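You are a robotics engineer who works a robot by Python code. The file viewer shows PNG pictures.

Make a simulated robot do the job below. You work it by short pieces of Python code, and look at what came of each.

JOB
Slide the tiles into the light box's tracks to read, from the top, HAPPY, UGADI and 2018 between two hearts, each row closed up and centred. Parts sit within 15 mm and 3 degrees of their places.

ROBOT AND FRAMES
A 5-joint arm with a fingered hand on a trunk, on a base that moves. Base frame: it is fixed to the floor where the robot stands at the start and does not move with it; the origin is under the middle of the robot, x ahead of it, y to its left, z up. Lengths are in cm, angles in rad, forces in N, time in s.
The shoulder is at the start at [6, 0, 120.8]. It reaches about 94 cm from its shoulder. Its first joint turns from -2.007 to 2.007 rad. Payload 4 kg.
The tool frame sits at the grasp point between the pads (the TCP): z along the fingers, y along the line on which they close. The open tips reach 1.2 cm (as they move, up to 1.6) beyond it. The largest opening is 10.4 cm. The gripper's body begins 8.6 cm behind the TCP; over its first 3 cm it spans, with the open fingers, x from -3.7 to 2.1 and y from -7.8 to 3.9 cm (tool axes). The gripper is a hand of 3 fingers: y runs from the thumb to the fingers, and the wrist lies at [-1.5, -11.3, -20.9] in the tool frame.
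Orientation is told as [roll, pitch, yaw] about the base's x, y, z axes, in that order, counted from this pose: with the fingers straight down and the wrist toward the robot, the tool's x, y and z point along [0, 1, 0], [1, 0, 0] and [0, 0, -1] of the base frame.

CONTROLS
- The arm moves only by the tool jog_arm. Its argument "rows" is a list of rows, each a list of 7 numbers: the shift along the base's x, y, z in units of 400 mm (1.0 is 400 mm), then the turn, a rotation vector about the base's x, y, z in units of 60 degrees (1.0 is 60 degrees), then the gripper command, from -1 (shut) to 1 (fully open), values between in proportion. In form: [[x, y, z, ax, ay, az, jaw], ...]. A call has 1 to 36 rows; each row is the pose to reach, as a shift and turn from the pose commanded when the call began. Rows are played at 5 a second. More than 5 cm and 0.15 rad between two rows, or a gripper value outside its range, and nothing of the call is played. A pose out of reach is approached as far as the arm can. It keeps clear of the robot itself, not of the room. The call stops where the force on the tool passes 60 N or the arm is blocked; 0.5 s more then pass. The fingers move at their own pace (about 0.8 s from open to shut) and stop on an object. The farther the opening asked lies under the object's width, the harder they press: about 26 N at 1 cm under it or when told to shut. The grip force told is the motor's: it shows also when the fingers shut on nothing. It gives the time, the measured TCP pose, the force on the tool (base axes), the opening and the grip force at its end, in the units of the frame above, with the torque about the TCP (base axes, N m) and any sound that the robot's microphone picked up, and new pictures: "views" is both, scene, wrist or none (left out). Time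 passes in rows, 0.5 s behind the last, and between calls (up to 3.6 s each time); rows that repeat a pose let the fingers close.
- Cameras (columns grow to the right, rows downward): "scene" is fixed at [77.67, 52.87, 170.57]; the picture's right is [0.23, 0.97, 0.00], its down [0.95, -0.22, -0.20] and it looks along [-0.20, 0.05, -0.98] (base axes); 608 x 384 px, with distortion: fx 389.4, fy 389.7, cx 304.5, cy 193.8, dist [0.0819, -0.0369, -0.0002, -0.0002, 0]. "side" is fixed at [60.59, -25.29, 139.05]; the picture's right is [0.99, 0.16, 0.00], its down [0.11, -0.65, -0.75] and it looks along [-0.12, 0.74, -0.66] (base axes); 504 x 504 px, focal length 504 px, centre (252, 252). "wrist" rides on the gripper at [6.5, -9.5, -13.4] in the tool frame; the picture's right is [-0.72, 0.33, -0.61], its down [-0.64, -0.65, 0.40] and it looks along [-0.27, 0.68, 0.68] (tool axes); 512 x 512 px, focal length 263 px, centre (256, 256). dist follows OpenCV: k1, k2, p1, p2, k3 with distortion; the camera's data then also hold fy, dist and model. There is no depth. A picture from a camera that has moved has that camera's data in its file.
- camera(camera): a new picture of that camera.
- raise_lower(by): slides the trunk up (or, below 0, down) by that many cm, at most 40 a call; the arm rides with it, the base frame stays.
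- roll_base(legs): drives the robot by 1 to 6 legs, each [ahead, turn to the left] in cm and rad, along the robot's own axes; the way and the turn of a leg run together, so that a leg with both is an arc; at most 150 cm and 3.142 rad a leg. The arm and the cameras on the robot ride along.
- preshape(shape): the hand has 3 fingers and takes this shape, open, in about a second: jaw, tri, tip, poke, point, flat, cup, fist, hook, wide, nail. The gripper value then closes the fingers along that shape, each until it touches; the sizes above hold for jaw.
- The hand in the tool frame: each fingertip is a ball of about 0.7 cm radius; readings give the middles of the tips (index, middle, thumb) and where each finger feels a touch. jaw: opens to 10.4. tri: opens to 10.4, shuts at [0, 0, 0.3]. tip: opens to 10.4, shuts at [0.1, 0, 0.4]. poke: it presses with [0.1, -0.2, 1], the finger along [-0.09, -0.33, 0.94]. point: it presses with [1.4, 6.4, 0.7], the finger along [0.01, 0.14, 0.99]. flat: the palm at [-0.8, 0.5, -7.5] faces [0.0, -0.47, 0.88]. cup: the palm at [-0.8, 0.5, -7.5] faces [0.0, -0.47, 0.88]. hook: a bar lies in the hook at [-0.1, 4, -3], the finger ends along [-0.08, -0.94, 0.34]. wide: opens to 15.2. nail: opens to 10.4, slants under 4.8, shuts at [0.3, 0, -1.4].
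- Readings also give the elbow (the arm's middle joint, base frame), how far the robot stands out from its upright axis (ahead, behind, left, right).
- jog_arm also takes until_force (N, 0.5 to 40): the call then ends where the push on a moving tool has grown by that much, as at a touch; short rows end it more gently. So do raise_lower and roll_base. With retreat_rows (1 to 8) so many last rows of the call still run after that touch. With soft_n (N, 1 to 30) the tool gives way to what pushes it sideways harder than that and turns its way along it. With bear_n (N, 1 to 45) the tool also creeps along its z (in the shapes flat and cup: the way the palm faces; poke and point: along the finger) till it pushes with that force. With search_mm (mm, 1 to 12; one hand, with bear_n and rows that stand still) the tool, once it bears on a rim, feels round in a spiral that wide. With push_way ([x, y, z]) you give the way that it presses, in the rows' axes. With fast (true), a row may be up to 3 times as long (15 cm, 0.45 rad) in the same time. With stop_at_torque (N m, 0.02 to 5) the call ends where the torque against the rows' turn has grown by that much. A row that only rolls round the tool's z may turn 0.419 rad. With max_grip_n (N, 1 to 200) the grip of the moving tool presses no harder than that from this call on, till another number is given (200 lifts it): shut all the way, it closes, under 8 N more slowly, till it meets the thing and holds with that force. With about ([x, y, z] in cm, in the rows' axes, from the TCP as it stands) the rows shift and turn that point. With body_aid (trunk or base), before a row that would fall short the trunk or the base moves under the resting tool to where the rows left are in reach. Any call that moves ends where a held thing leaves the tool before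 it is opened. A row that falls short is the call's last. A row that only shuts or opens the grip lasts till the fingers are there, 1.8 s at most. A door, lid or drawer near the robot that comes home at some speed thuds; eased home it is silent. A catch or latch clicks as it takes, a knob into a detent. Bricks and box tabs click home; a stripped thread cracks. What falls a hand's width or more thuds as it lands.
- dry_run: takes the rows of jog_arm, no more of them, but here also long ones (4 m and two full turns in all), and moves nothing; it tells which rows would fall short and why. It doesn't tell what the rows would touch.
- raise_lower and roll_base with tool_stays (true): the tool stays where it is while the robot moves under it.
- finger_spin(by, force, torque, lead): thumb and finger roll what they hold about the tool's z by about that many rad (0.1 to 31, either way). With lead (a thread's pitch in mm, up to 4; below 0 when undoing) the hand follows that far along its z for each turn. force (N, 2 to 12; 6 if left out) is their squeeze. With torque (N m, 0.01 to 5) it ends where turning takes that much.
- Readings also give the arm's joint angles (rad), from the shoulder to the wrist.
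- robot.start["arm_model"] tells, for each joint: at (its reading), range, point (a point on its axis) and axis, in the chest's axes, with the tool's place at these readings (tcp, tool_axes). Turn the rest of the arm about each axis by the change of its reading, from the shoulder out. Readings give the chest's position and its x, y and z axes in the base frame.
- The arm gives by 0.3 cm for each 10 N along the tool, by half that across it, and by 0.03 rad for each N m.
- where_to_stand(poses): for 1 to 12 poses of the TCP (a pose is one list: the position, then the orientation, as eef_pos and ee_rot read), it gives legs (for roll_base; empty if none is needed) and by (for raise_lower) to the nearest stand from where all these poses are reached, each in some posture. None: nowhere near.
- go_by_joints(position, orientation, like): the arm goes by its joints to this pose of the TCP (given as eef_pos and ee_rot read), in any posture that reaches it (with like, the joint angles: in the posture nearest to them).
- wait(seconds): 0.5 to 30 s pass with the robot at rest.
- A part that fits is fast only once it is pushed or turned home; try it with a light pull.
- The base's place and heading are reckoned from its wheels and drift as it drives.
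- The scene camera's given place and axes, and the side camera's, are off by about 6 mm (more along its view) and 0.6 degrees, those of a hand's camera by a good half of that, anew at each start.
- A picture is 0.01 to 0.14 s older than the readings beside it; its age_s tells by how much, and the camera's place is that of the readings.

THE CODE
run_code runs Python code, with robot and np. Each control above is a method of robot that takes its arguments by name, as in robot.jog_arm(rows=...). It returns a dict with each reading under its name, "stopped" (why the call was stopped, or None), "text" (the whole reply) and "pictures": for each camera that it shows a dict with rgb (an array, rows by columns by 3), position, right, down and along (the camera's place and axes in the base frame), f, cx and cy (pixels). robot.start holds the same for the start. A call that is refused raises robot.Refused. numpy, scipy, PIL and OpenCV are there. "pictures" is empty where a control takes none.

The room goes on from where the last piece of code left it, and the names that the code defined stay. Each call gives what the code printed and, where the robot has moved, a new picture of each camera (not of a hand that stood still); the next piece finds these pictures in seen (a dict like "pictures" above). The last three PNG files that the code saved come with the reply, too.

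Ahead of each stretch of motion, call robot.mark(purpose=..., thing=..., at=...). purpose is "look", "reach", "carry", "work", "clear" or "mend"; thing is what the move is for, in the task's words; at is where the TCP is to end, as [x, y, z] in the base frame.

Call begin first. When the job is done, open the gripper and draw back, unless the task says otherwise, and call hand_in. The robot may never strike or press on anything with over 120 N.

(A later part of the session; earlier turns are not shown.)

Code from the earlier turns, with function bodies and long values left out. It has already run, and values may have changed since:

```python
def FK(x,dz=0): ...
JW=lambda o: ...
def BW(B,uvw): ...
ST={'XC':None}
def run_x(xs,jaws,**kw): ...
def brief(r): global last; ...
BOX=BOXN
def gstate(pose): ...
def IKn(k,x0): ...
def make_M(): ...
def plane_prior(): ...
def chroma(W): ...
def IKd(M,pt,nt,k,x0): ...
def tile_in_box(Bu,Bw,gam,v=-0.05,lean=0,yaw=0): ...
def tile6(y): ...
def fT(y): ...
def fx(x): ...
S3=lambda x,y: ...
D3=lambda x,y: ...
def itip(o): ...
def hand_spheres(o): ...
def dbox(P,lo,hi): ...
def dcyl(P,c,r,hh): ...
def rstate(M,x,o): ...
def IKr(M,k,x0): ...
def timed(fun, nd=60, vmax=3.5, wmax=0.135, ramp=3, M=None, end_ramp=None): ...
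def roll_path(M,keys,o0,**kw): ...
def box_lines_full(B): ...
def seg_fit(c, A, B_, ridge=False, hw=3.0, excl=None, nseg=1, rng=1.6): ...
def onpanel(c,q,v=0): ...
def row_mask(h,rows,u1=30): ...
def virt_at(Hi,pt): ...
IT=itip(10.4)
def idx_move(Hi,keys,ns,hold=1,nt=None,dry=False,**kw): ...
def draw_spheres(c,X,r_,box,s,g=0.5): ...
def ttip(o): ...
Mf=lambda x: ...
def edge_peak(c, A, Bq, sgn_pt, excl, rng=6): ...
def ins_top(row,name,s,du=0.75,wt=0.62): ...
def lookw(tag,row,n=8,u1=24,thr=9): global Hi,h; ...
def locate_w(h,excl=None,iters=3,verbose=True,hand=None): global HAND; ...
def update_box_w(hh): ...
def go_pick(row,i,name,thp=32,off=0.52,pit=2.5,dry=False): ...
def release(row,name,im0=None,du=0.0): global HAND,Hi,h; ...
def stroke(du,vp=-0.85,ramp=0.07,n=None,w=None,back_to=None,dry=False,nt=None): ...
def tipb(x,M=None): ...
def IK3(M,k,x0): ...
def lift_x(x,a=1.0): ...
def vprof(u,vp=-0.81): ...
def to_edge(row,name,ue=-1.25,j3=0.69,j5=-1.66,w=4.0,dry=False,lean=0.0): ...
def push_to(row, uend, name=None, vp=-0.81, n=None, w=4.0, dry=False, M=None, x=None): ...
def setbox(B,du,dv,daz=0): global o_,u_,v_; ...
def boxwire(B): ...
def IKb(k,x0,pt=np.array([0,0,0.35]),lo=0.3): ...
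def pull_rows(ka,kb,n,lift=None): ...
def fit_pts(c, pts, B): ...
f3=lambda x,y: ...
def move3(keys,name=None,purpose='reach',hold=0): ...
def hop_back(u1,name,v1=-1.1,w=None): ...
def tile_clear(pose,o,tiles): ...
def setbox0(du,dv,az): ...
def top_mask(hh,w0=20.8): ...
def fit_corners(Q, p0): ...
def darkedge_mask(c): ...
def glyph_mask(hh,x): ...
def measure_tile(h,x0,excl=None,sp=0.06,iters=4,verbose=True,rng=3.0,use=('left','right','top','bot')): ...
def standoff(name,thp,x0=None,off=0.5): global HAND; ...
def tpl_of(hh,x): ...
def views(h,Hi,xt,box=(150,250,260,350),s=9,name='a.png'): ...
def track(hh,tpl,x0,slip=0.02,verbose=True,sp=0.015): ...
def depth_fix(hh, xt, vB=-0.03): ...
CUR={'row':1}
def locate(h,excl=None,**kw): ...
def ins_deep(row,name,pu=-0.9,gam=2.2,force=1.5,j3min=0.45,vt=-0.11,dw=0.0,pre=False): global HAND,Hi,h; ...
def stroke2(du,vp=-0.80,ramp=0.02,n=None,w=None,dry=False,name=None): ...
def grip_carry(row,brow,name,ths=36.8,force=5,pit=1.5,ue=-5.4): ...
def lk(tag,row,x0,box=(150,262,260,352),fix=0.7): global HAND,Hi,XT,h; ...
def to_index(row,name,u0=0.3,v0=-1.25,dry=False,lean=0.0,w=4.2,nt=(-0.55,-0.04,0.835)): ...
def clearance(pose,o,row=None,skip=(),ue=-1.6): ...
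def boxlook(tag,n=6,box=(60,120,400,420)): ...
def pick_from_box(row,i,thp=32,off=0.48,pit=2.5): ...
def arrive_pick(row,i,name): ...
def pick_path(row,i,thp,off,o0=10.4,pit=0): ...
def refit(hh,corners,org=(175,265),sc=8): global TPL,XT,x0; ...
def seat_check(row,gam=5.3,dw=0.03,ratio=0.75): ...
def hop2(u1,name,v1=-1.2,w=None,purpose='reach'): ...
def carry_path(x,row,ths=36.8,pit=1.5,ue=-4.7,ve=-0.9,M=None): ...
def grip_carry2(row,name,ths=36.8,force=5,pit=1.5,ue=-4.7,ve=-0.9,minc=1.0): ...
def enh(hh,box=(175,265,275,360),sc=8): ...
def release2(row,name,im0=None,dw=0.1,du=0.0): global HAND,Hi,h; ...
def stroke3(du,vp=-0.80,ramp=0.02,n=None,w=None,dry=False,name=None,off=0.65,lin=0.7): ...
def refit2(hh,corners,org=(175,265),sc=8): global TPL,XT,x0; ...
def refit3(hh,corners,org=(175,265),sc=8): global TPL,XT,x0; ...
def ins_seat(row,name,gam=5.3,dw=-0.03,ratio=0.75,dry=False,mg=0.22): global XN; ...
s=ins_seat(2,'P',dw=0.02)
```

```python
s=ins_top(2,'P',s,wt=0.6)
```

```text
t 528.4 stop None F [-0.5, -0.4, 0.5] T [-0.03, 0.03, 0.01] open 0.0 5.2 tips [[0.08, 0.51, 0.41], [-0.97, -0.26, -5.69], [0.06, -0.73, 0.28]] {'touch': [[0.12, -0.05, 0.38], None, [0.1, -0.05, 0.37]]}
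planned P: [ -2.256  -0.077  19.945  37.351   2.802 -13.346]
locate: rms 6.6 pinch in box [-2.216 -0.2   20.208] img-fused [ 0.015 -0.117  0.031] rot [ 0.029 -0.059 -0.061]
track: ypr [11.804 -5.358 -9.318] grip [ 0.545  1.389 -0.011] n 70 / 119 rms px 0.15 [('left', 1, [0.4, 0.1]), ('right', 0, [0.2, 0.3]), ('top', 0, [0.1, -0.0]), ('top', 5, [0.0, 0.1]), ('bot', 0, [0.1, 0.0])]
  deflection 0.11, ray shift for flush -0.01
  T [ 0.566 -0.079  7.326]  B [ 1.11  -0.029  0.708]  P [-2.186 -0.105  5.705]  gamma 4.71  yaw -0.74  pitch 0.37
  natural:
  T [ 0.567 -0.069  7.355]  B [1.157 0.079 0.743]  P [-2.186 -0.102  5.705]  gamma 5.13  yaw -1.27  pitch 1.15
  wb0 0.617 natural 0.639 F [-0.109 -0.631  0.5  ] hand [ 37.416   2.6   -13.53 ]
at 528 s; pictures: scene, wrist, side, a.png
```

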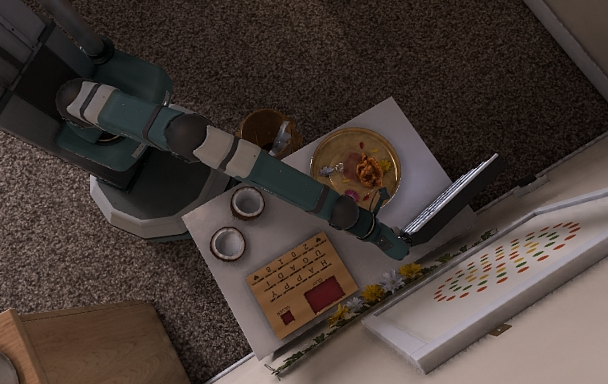

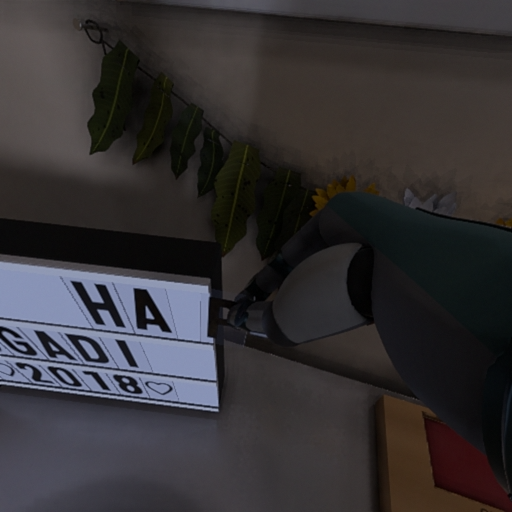

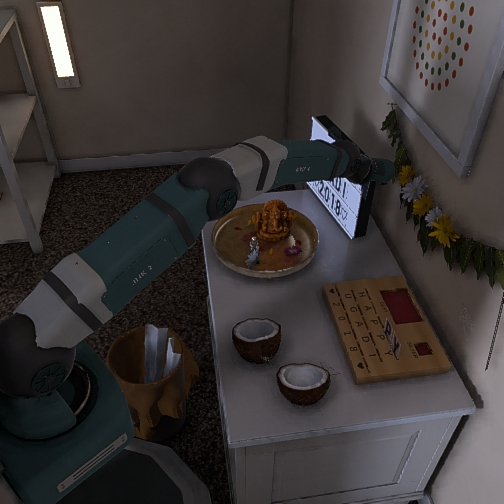

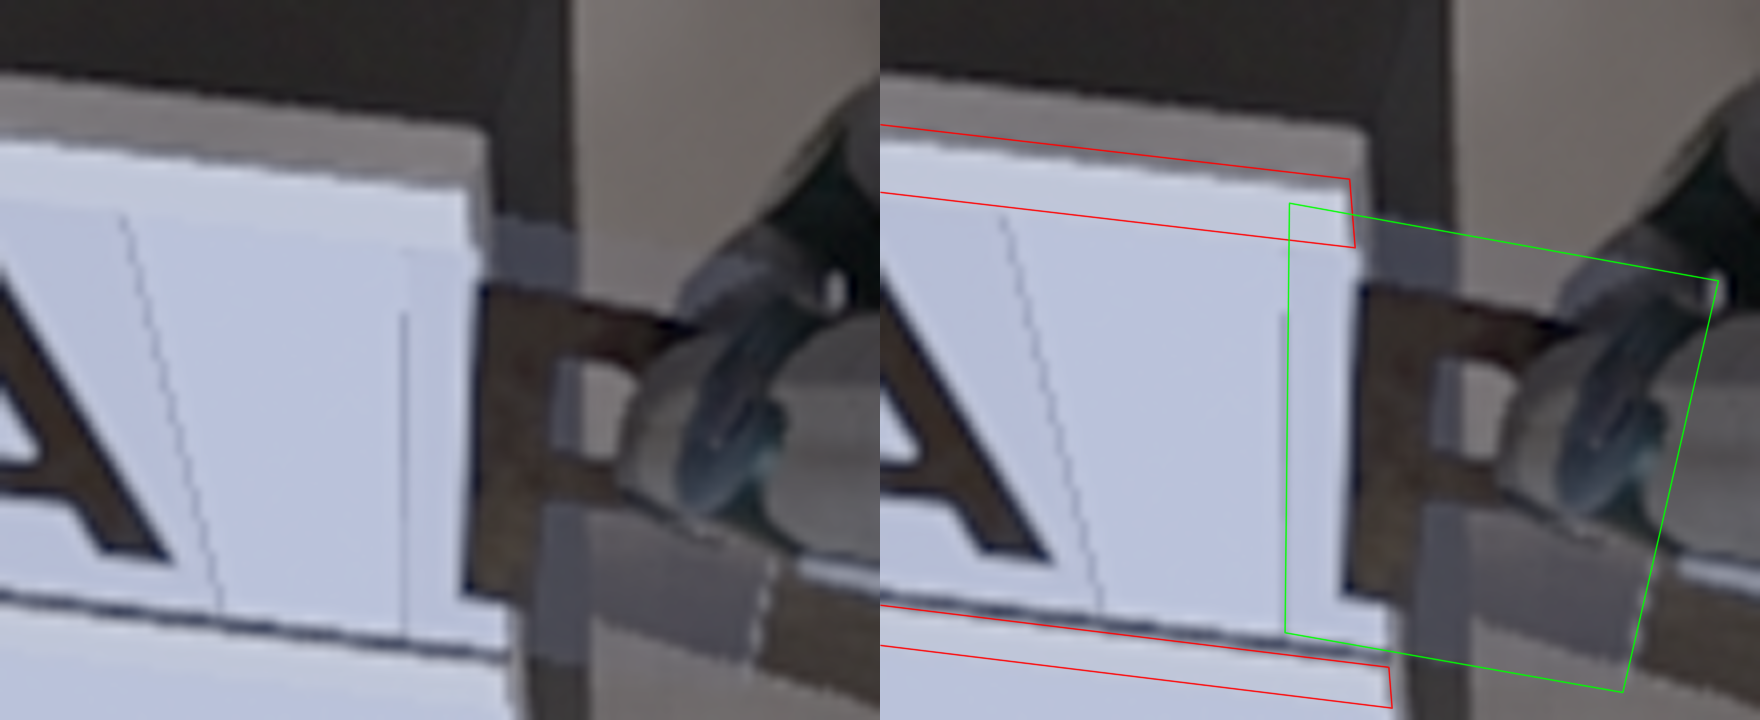

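```python
im0=ins_deep(2,'P',pu=-0.76,gam=1.0,vt=-0.14,dw=-0.02)
```

```text
pitch 2.600409660833909 -> 2.600409660833909 raise 0.022201861501748965
t 530.2 stop None F [-0.2, -0.4, 0.6] T [-0.02, -0.04, 0.04] open 0.0 1.8 tips [[0.15, 0.55, 0.48], [-0.93, -0.35, -5.07], [0.06, -0.73, 0.28]] {'touch': [[0.05, 0.11, 0.42], None, [0.13, -0.04, 0.42]]}
planned P: [-0.76  -0.14  20.21  33.291  2.6   -9.758]
locate: rms 6.6 pinch in box [-0.751 -0.189 20.369] img-fused [-0.002 -0.151  0.025] rot [ 0.049 -0.084 -0.132]
P [-0.737 -0.09   5.857 33.524  2.616 -9.928] index [-0.754  0.443 20.178] F [-0.254 -0.368  0.6  ]
at 530 s; pictures: scene, wrist, side, b.png
```

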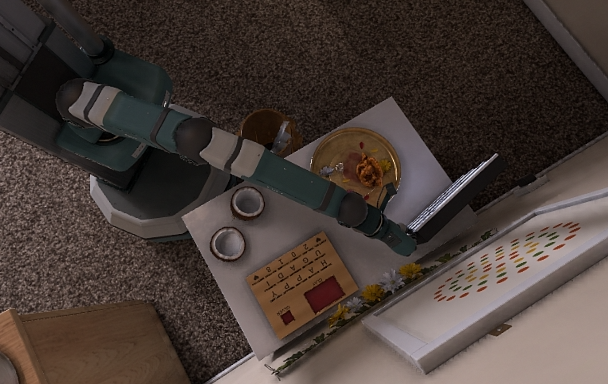

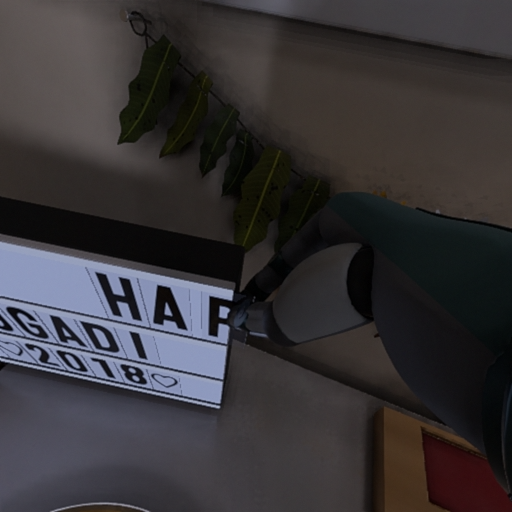

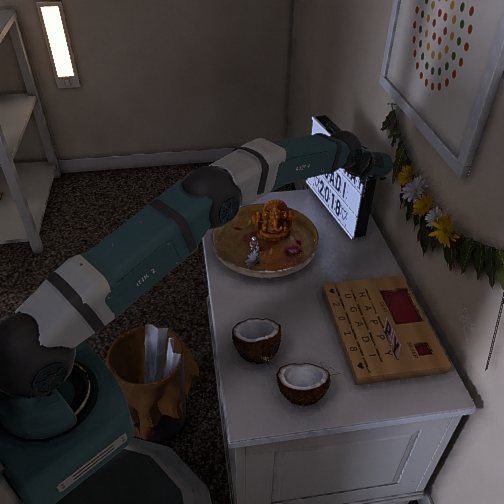

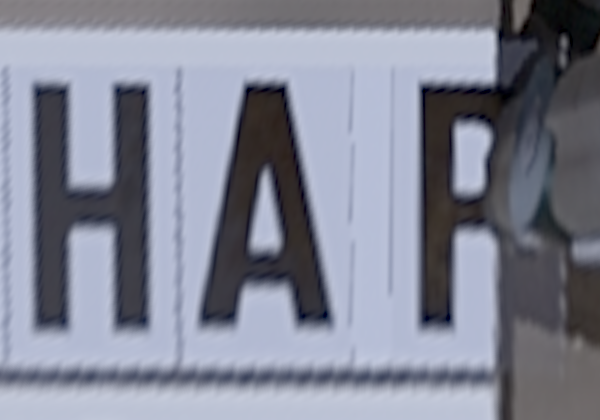

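```python
release(2,'tile P',im0,du=0.0)
```

```text
t 531.3 stop None F [0.0, -0.6, -0.2] T [0.0, -0.01, 0.02] open 0.98 0.0 tips [[0.01, 1.21, 0.34], [-0.94, -0.35, -4.77], [0.03, -1.25, 0.28]] {'mean force': [0.1, 0.06, 0.37]}
locate: rms 6.6 pinch in box [-0.704 -0.16  20.335] img-fused [ 0.033 -0.126  0.025] rot [ 0.051 -0.086 -0.1  ]
[-0.691 -0.053 20.143 33.545  2.587 -9.922]
at 531 s; pictures: scene, wrist, side, b.png
```

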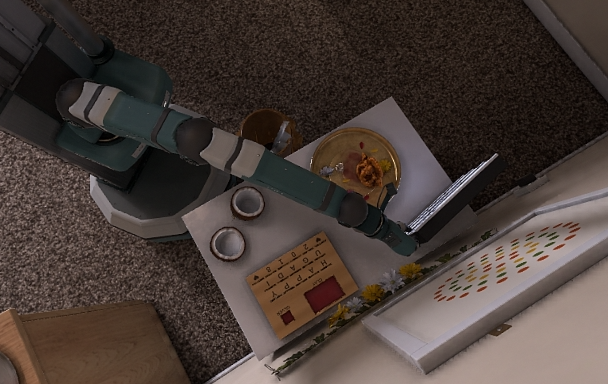

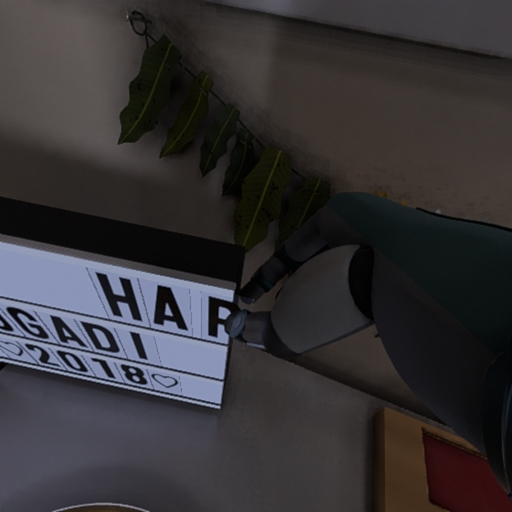

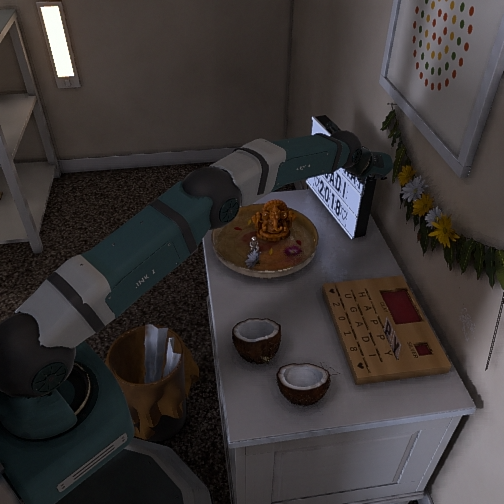

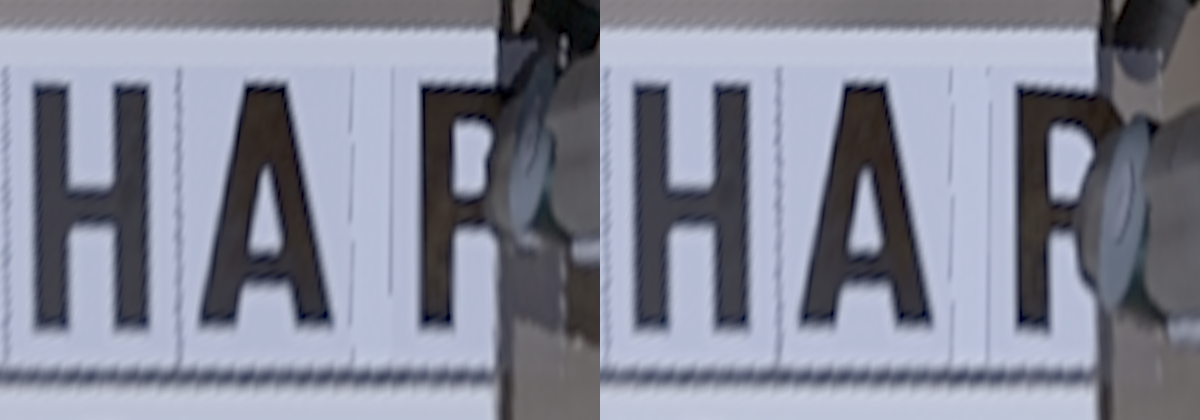

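```python
to_index(2,'tile P',u0=0.4,v0=-1.25,lean=0,w=3.6); h,Hi=lookw('P index',2); Hi=update_box_w(h); print(tipb(ST['XC'],virt_at(Hi,IT)), last['fingertips'])
```

```text
21 rows [0.33, 0.7, 0.89, 0.96, 0.93, 0.93, 1.04, 1.2, 1.33, 1.34, 1.27, 1.17, 1.1, 1.09, 1.1, 1.06, 0.88, 0.63, 0.44, 0.35, 0.33] other (2.2, 'flower', 'mPIP') end [-0.05   1.054  0.846  0.423 -1.679]
t 536.5 stop None F [0.7, 0.1, 1.1] T [0.01, 0.0, 0.01] open 9.93 0.1 tips [[-0.02, 5.42, 0.38], [-0.93, -0.36, -4.73], [0.05, -5.92, 0.18]] {}
locate_w: tip [ 0.392 -1.386 18.112] (edges only -1.37 ) img-fused [-0.055 -0.089 -0.039] dz -0.15 rot [ 0.249 -0.33  -0.316] rms 5.7 n 17
edges [(0.89, 9.8), (2.07, 23.6), (2.81, 19.0)] F [-0.25   0.661  1.1  ] touch None
box now: shift [-0.013  1.771] az 28.6
[ 0.392 -1.386 18.112] [[-0.02, 5.42, 0.38], [-0.93, -0.36, -4.73], [0.05, -5.92, 0.18]]
at 537 s; pictures: scene, wrist, side, b.png
```

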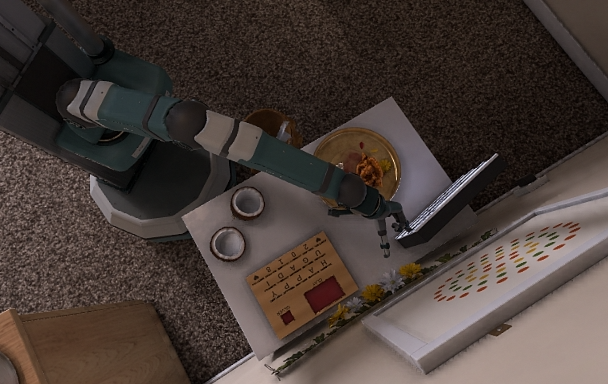

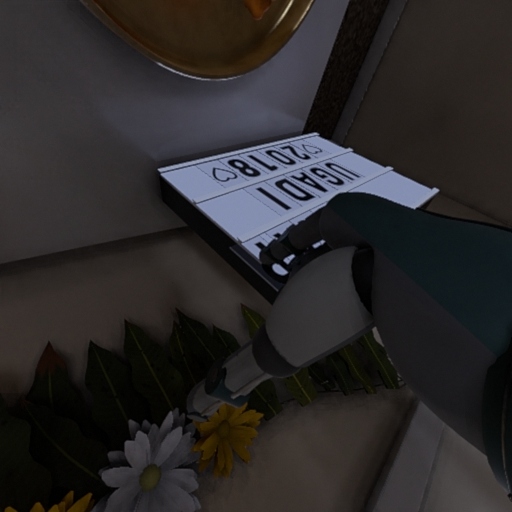

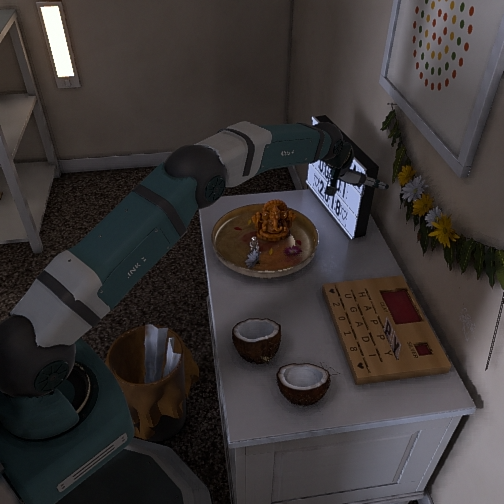

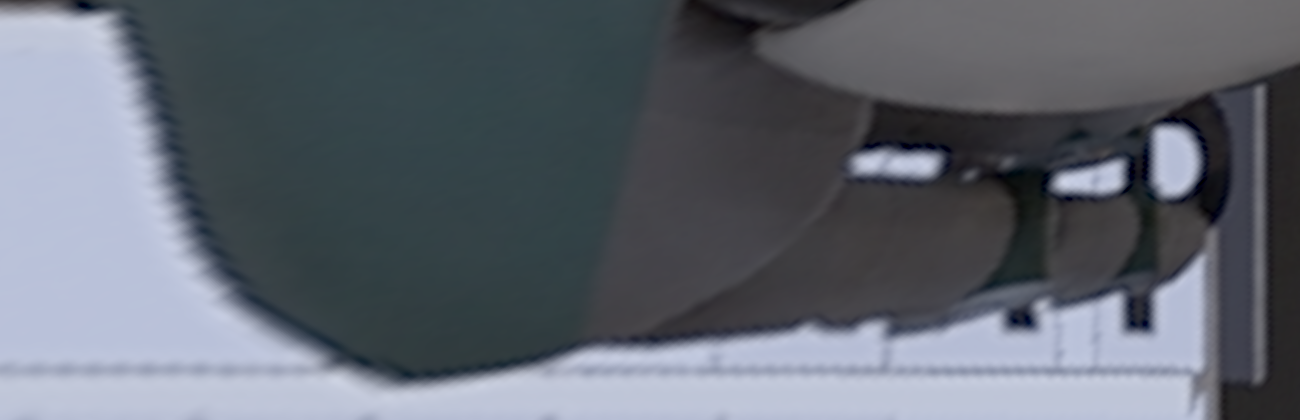

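```python
stroke3(4.25,vp=-0.79,ramp=0.08,n=7,name='tile P',lin=0.6); h,Hi=lookw('P pushed',2); Hi=update_box_w(h)
```

```text
real tip [-0.001 -1.235 18.279] shift 0.22
13 rows, end [-0.095  1.09   0.846  0.274 -1.679] (0.73, 'lips', 'mPIP')
t 539.6 stop None F [0.5, 0.9, -0.5] T [0.03, 0.01, -0.01] open 9.65 0.1 tips [[0.09, 5.93, 0.2], [-0.93, -0.36, -4.73], [0.05, -5.92, 0.18]] {}
locate_w: tip [ 4.887 -1.489 18.056] (edges only -1.48 ) img-fused [ 0.178 -0.017 -0.009] dz -0.09 rot [ 0.153 -0.252 -1.048] rms 5.4 n 18
edges [(1.35, 26.5), (4.71, 12.1), (4.99, 10.8), (8.45, 36.3), (9.75, 11.3), (12.69, 16.6)] F [ 0.551  0.87  -0.5  ] touch None
box now: shift [-0.091  1.866] az 29.1
at 540 s; pictures: scene, wrist, side, b.png
```

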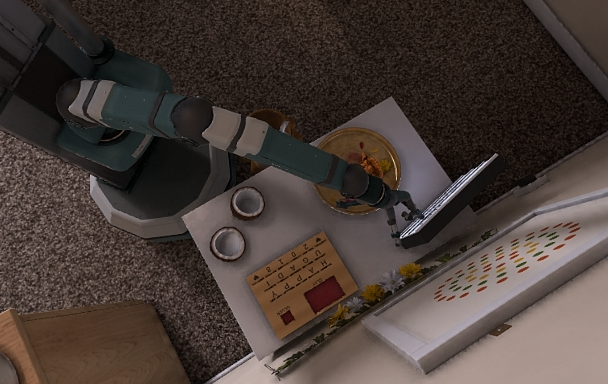

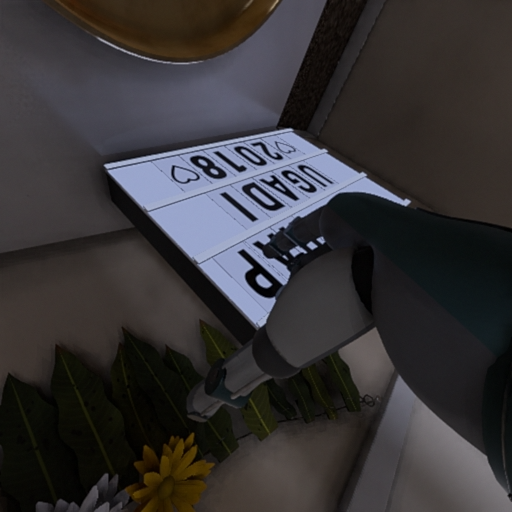

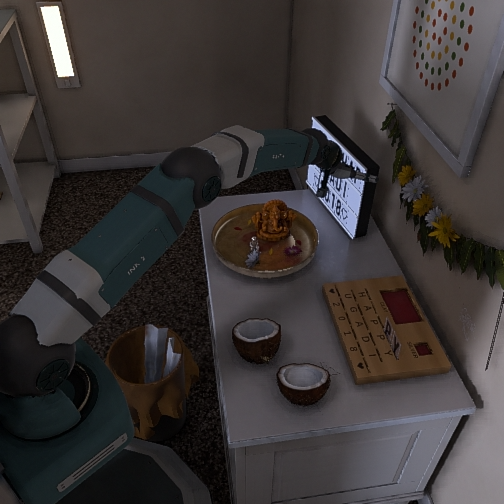

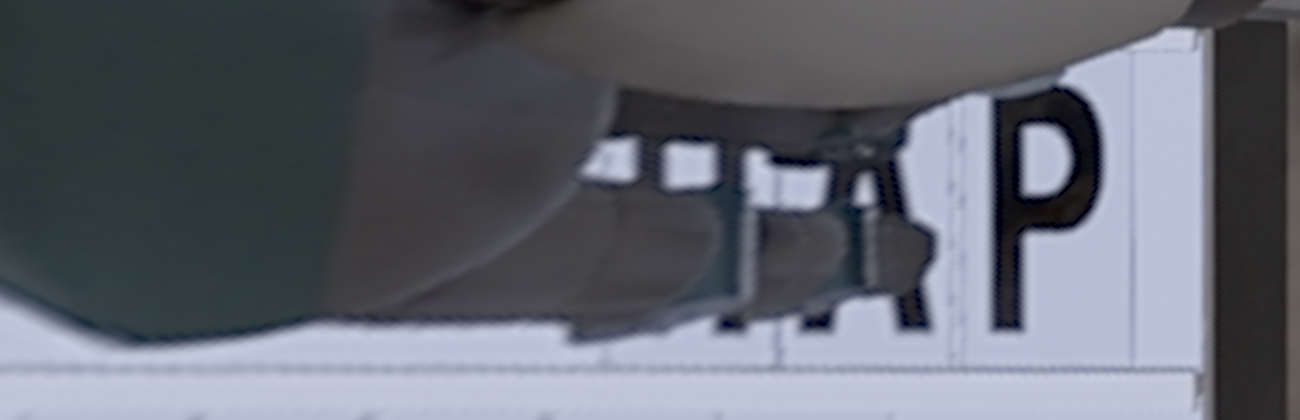

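```python
def restroke(u0,du,name,vp=-0.79,ramp=0.04,n=4,off=0.65,w=None):
    M=virt_at(Hi,IT); x=ST['XC']; k0=tipb(x,M); w=k0[2] if w is None else w
    cosf=lambda n:(1-np.cos(np.arange(1,n+1)/n*np.pi))/2
    m=max(2,int(np.ceil(1+abs(k0[0]-u0)*0.6))); K=[(k0[0]+(u0-0.08-k0[0])*a,min(k0[1],-1.45) if j<m-1 else -1.35,k0[2]+(w-k0[2])*a) for j,a in enumerate(cosf(m))]
    K+=[(u0-0.06,-1.05,w),(u0-0.03,vp-0.06,w),(u0,vp,w)]
    K+=[(u0+du*a,vp+ramp*a,w) for a in cosf(n)]; k=np.array(K[-1]); K+=[k+[0.0,-off*f,-0.2*off*f] for f in (0.4,1.0)]; xs=[]
    for k in K: x=IK3(M,np.array(k),x); xs.append(x)
    cl=sorted([clearance(M(x_),10.4,skip=[('panel','itip'),('lips','itip')])[0] for x_ in xs]); print(len(xs),'rows',cl[0]); assert cl[0][0]>0.4
    robot.mark(purpose='work',thing=name,at=[float(v) for v in FK(xs[-3])[0]])
    return run_x(xs,1.0)
restroke(2.7,1.65,'tile P',vp=-0.80,ramp=0.05); h,Hi=lookw('P pushed 2',2); Hi=update_box_w(h)
```

```text
12 rows (0.9, 'lips', 'mPIP')
t 543.2 stop None F [-0.2, -0.6, 0.4] T [0.01, 0.03, 0.01] open 10.39 0.0 tips [[0.17, 5.82, 0.28], [-0.93, -0.36, -4.73], [0.05, -5.92, 0.18]] {}
locate_w: tip [ 4.423 -1.434 17.858] (edges only -1.41 ) img-fused [ 0.063 -0.04  -0.046] dz -0.13 rot [ 0.179 -0.262 -0.557] rms 5.3 n 18
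edges [(1.71, 16.2), (5.13, 34.0), (8.63, 31.4), (12.07, 14.3)] F [-0.427 -0.467  0.4  ] touch None
box now: shift [-0.067  1.94 ] az 29.11
at 543 s; pictures: scene, wrist, side, b.png
```

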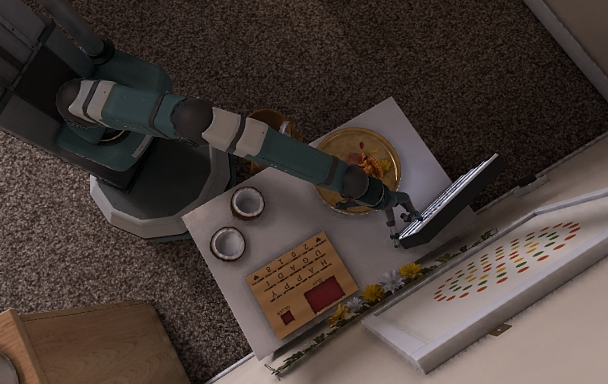

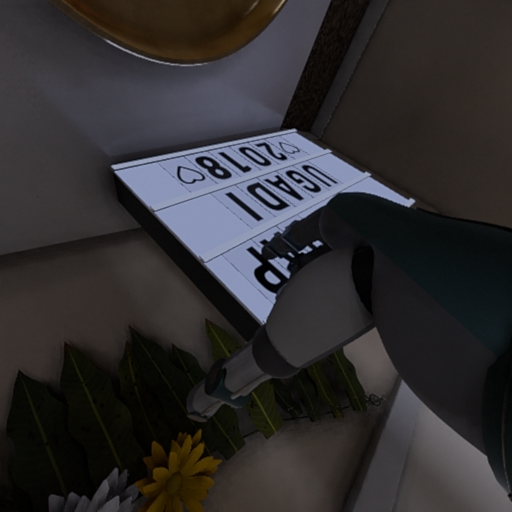

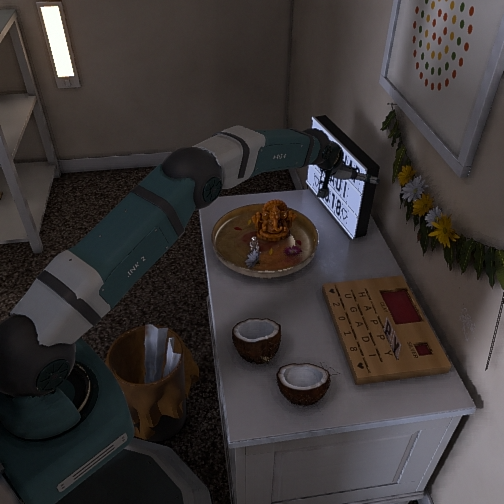

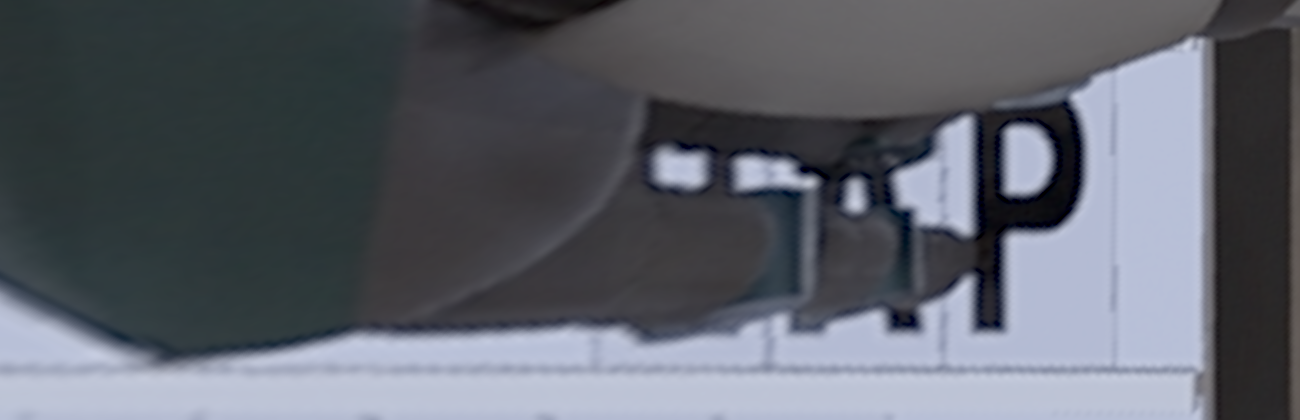

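```python
stroke3(1.15,vp=-0.83,ramp=0.09,n=4,name='tile P',lin=1.0); h,Hi=lookw('P pushed 3',2); Hi=update_box_w(h)
```

```text
real tip [ 4.331 -1.469 17.736] shift 0.05
9 rows, end [-0.101  1.102  0.846  0.238 -1.679] (1.06, 'lips', 'mPIP')
t 545.4 stop None F [0.4, 0.5, 0.0] T [0.01, -0.02, 0.02] open 10.39 0.0 tips [[0.0, 5.83, 0.23], [-0.93, -0.36, -4.73], [0.05, -5.92, 0.18]] {}
locate_w: tip [ 5.546 -1.505 17.703] (edges only -1.5 ) img-fused [ 0.136 -0.012  0.018] dz -0.08 rot [ 0.208 -0.272 -0.561] rms 5.6 n 17
edges [(2.85, 16.2), (6.25, 38.0), (9.71, 31.6), (13.17, 13.5)] F [0.242 0.593 0.   ] touch None
box now: shift [-0.115  1.99 ] az 29.12
at 545 s; pictures: scene, wrist, side, b.png
```

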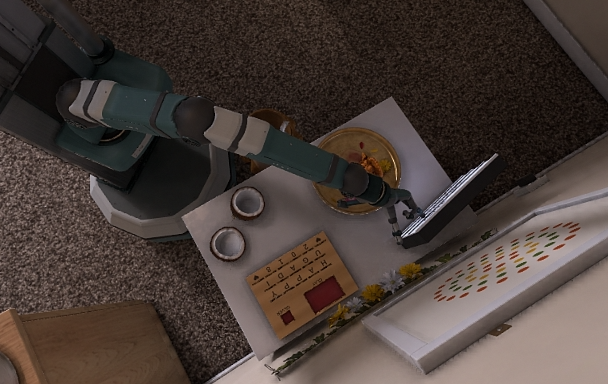

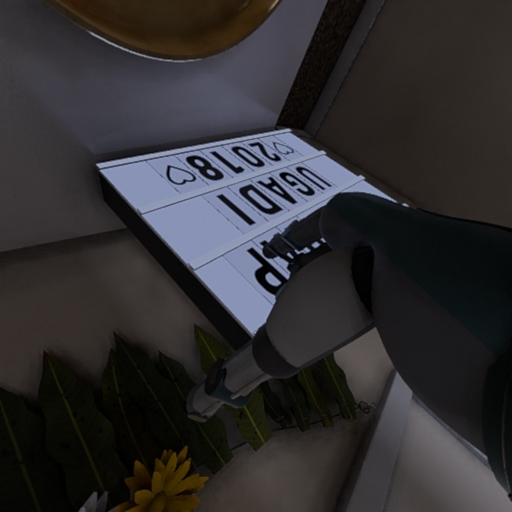

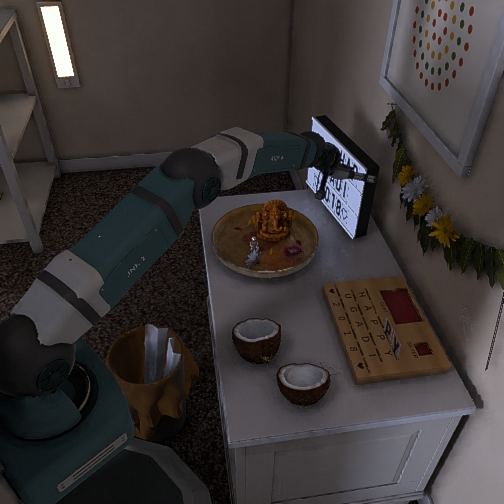

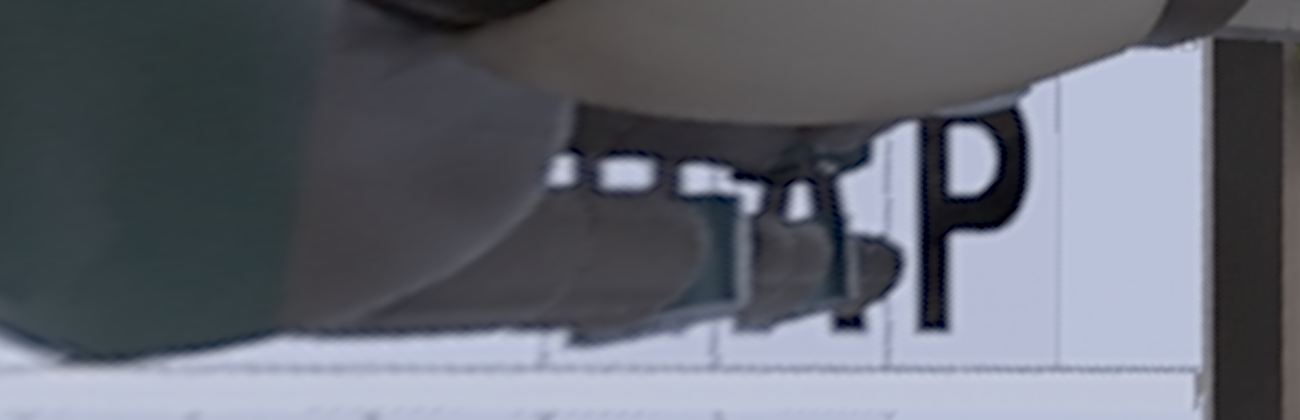

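```python
hp=go_pick(2,3,'second tile P',thp=32,off=0.47,pit=2.5)
```

```text
26 rows; least clearance [(1.83, 'panel', 'itip'), (2.29, 'panel', 'itip'), (2.55, 'panel', 'itip')] first [-0.329 -0.521  0.073]
t 550.8 stop None F [-0.6, -0.6, 0.0] T [0.0, 0.0, 0.02] open 1.59 0.1 tips [[0.05, 1.45, 0.44], [-0.93, -0.36, -4.73], [-0.04, -1.56, 0.26]] {}
  measured-planned [ 0.033  0.105  0.025 -0.558 -0.189  0.368]
  pinch [ 90.143  20.76   57.456  31.818   2.371 -21.888]
at 551 s; pictures: scene, wrist, side, a.png
```

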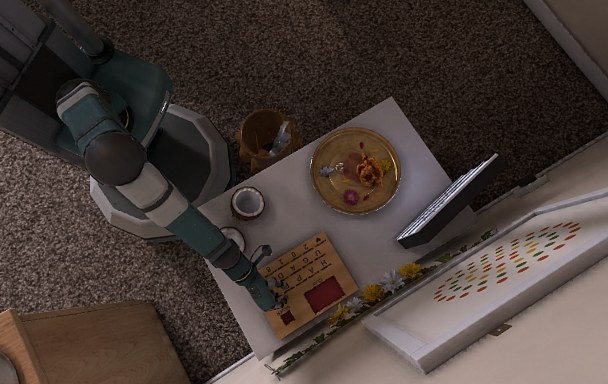

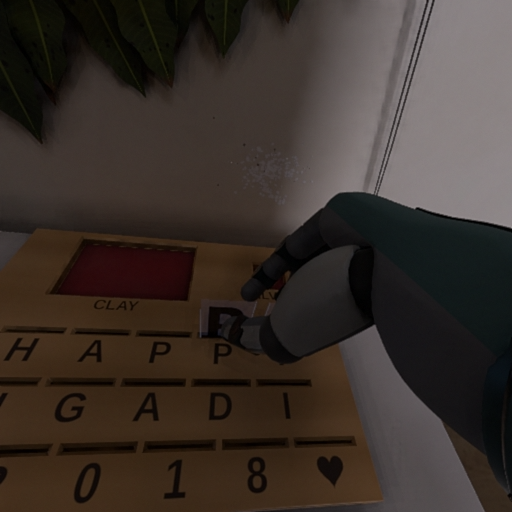

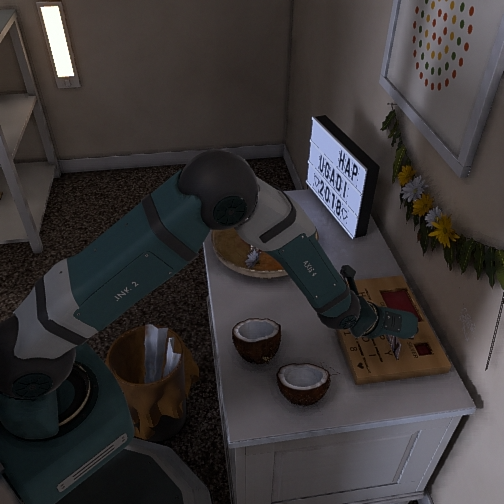

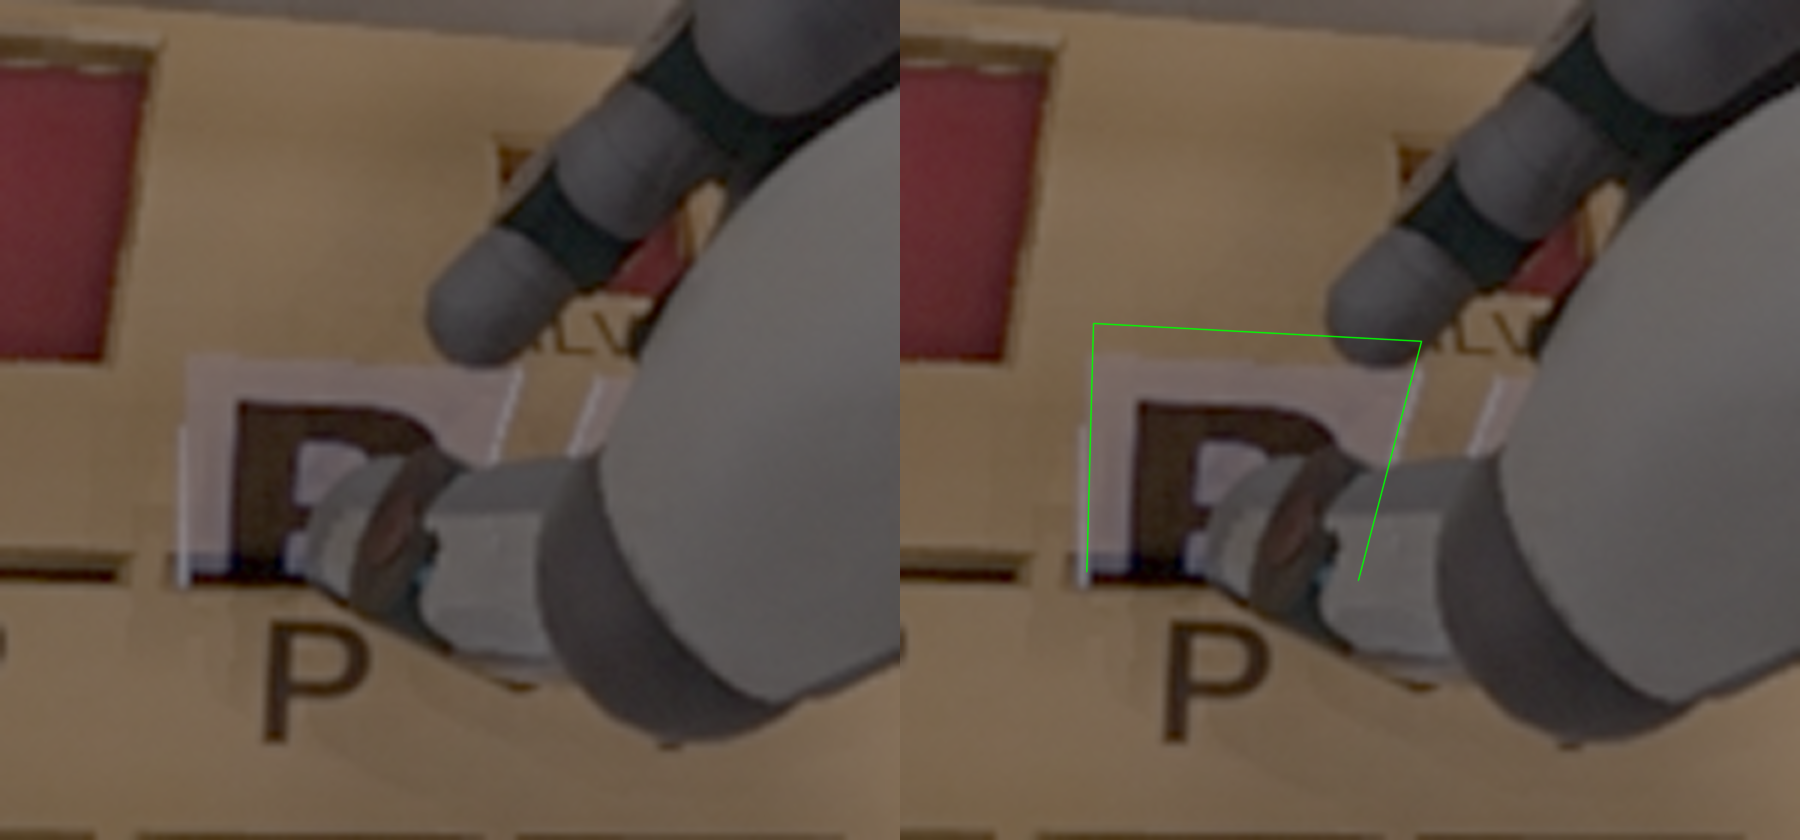

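```python
def grip_carry2(row,name,ths=36.8,force=5,pit=1.5,ue=-4.7,ve=-0.9,minc=1.0,adj=None):
    x=ST['XC']; ST['M']=make_M(); M=ST['M']; z0=row*BOX['pitch']; CUR['row']=row; jw=[JW(1.0),-1,-1,-1]
    if adj is not None: x=IKn(gstate(FK(x))[:5]+np.r_[adj,0,0],x); jw=[JW(1.4),JW(0.9),-1,-1,-1]
    xs=carry_path(x,row,ths,pit,ue,ve,M)
    cl=sorted([[c_ for c_ in clearance(M(x_),0.0) if c_[1] not in('btiles','board')][0] for x_ in xs]); print(len(xs),'rows; clearance',cl[:2]); assert cl[0][0]>minc
    run_x([x]*len(jw),jw,max_grip_n=force)
    if last.get('touch') is None or last['touch'][0] is None or last['touch'][2] is None: print('NO TOUCH'); return None
    robot.mark(purpose='carry',thing=name,at=[float(v) for v in BW(BOX,(-1.1,-0.3,6.5+z0))])
    run_x(xs+xs[-1:],-1); return True
if grip_carry2(2,'second tile P',ue=-4.8,ve=-1.2,adj=(0.0,-0.14,-0.05)):
    hs,Hi,XT,TPL=standoff('P2',32,off=0.48,x0=np.array([.2,-.07,np.radians(22.6-32),0.5,1.27,plane_prior()])); enh(hs)
```

```text
21 rows; clearance [(1.4, 'flower', 'mPIP'), (1.43, 'flower', 'mPIP')]
t 553.3 stop None F [0.4, 0.1, -0.1] T [0.01, -0.03, -0.01] open 0.0 4.7 tips [[0.11, 0.59, 0.45], [-0.9, -0.35, -5.22], [-0.05, -0.61, 0.31]] {'mean force': [0.02, -0.25, 0.39], 'touch': [[-0.03, 0.21, 0.37], None, [0.22, 0.01, 0.41]]}
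t 558.0 stop None F [-0.7, -0.2, -0.7] T [0.02, 0.01, -0.04] open 0.0 5.5 tips [[0.11, 0.59, 0.45], [-0.93, -0.3, -5.71], [-0.05, -0.61, 0.31]] {'touch': [[0.05, 0.09, 0.34], None, [0.03, 0.02, 0.36]]}
locate: rms 7.1 pinch in box [-4.777 -1.386 21.015] img-fused [ 0.049 -0.003  0.046] rot [ 0.034 -0.003 -0.214]
  measured-planned [ 0.096 -0.067 -0.123 -0.342  0.193  0.267]
box now: shift [-0.167  1.817] az 29.33
tile: ypr [  8.815  -4.608 -12.817] grip [0.201 1.299 0.156] prior 0.146 chi2 3.7 sd [0.476 0.19 ] 0.052 edge sd {'left': 0.3, 'right': 0.34, 'top': 0.15, 'bot': 0.1}
pinch [ -4.769  -1.125  20.836  36.957   1.829 -15.297]
  T [-1.568 -0.796 22.195]  B [-1.427 -0.837 15.556]  BR [-4.83 -1.17 15.49]  TR [-4.97 -1.13 22.12]  P [-4.743 -1.12  20.83 ]  gamma 1.17  yaw -5.63  pitch -0.47
at 558 s; pictures: scene, wrist, side, a.png, c.png
```

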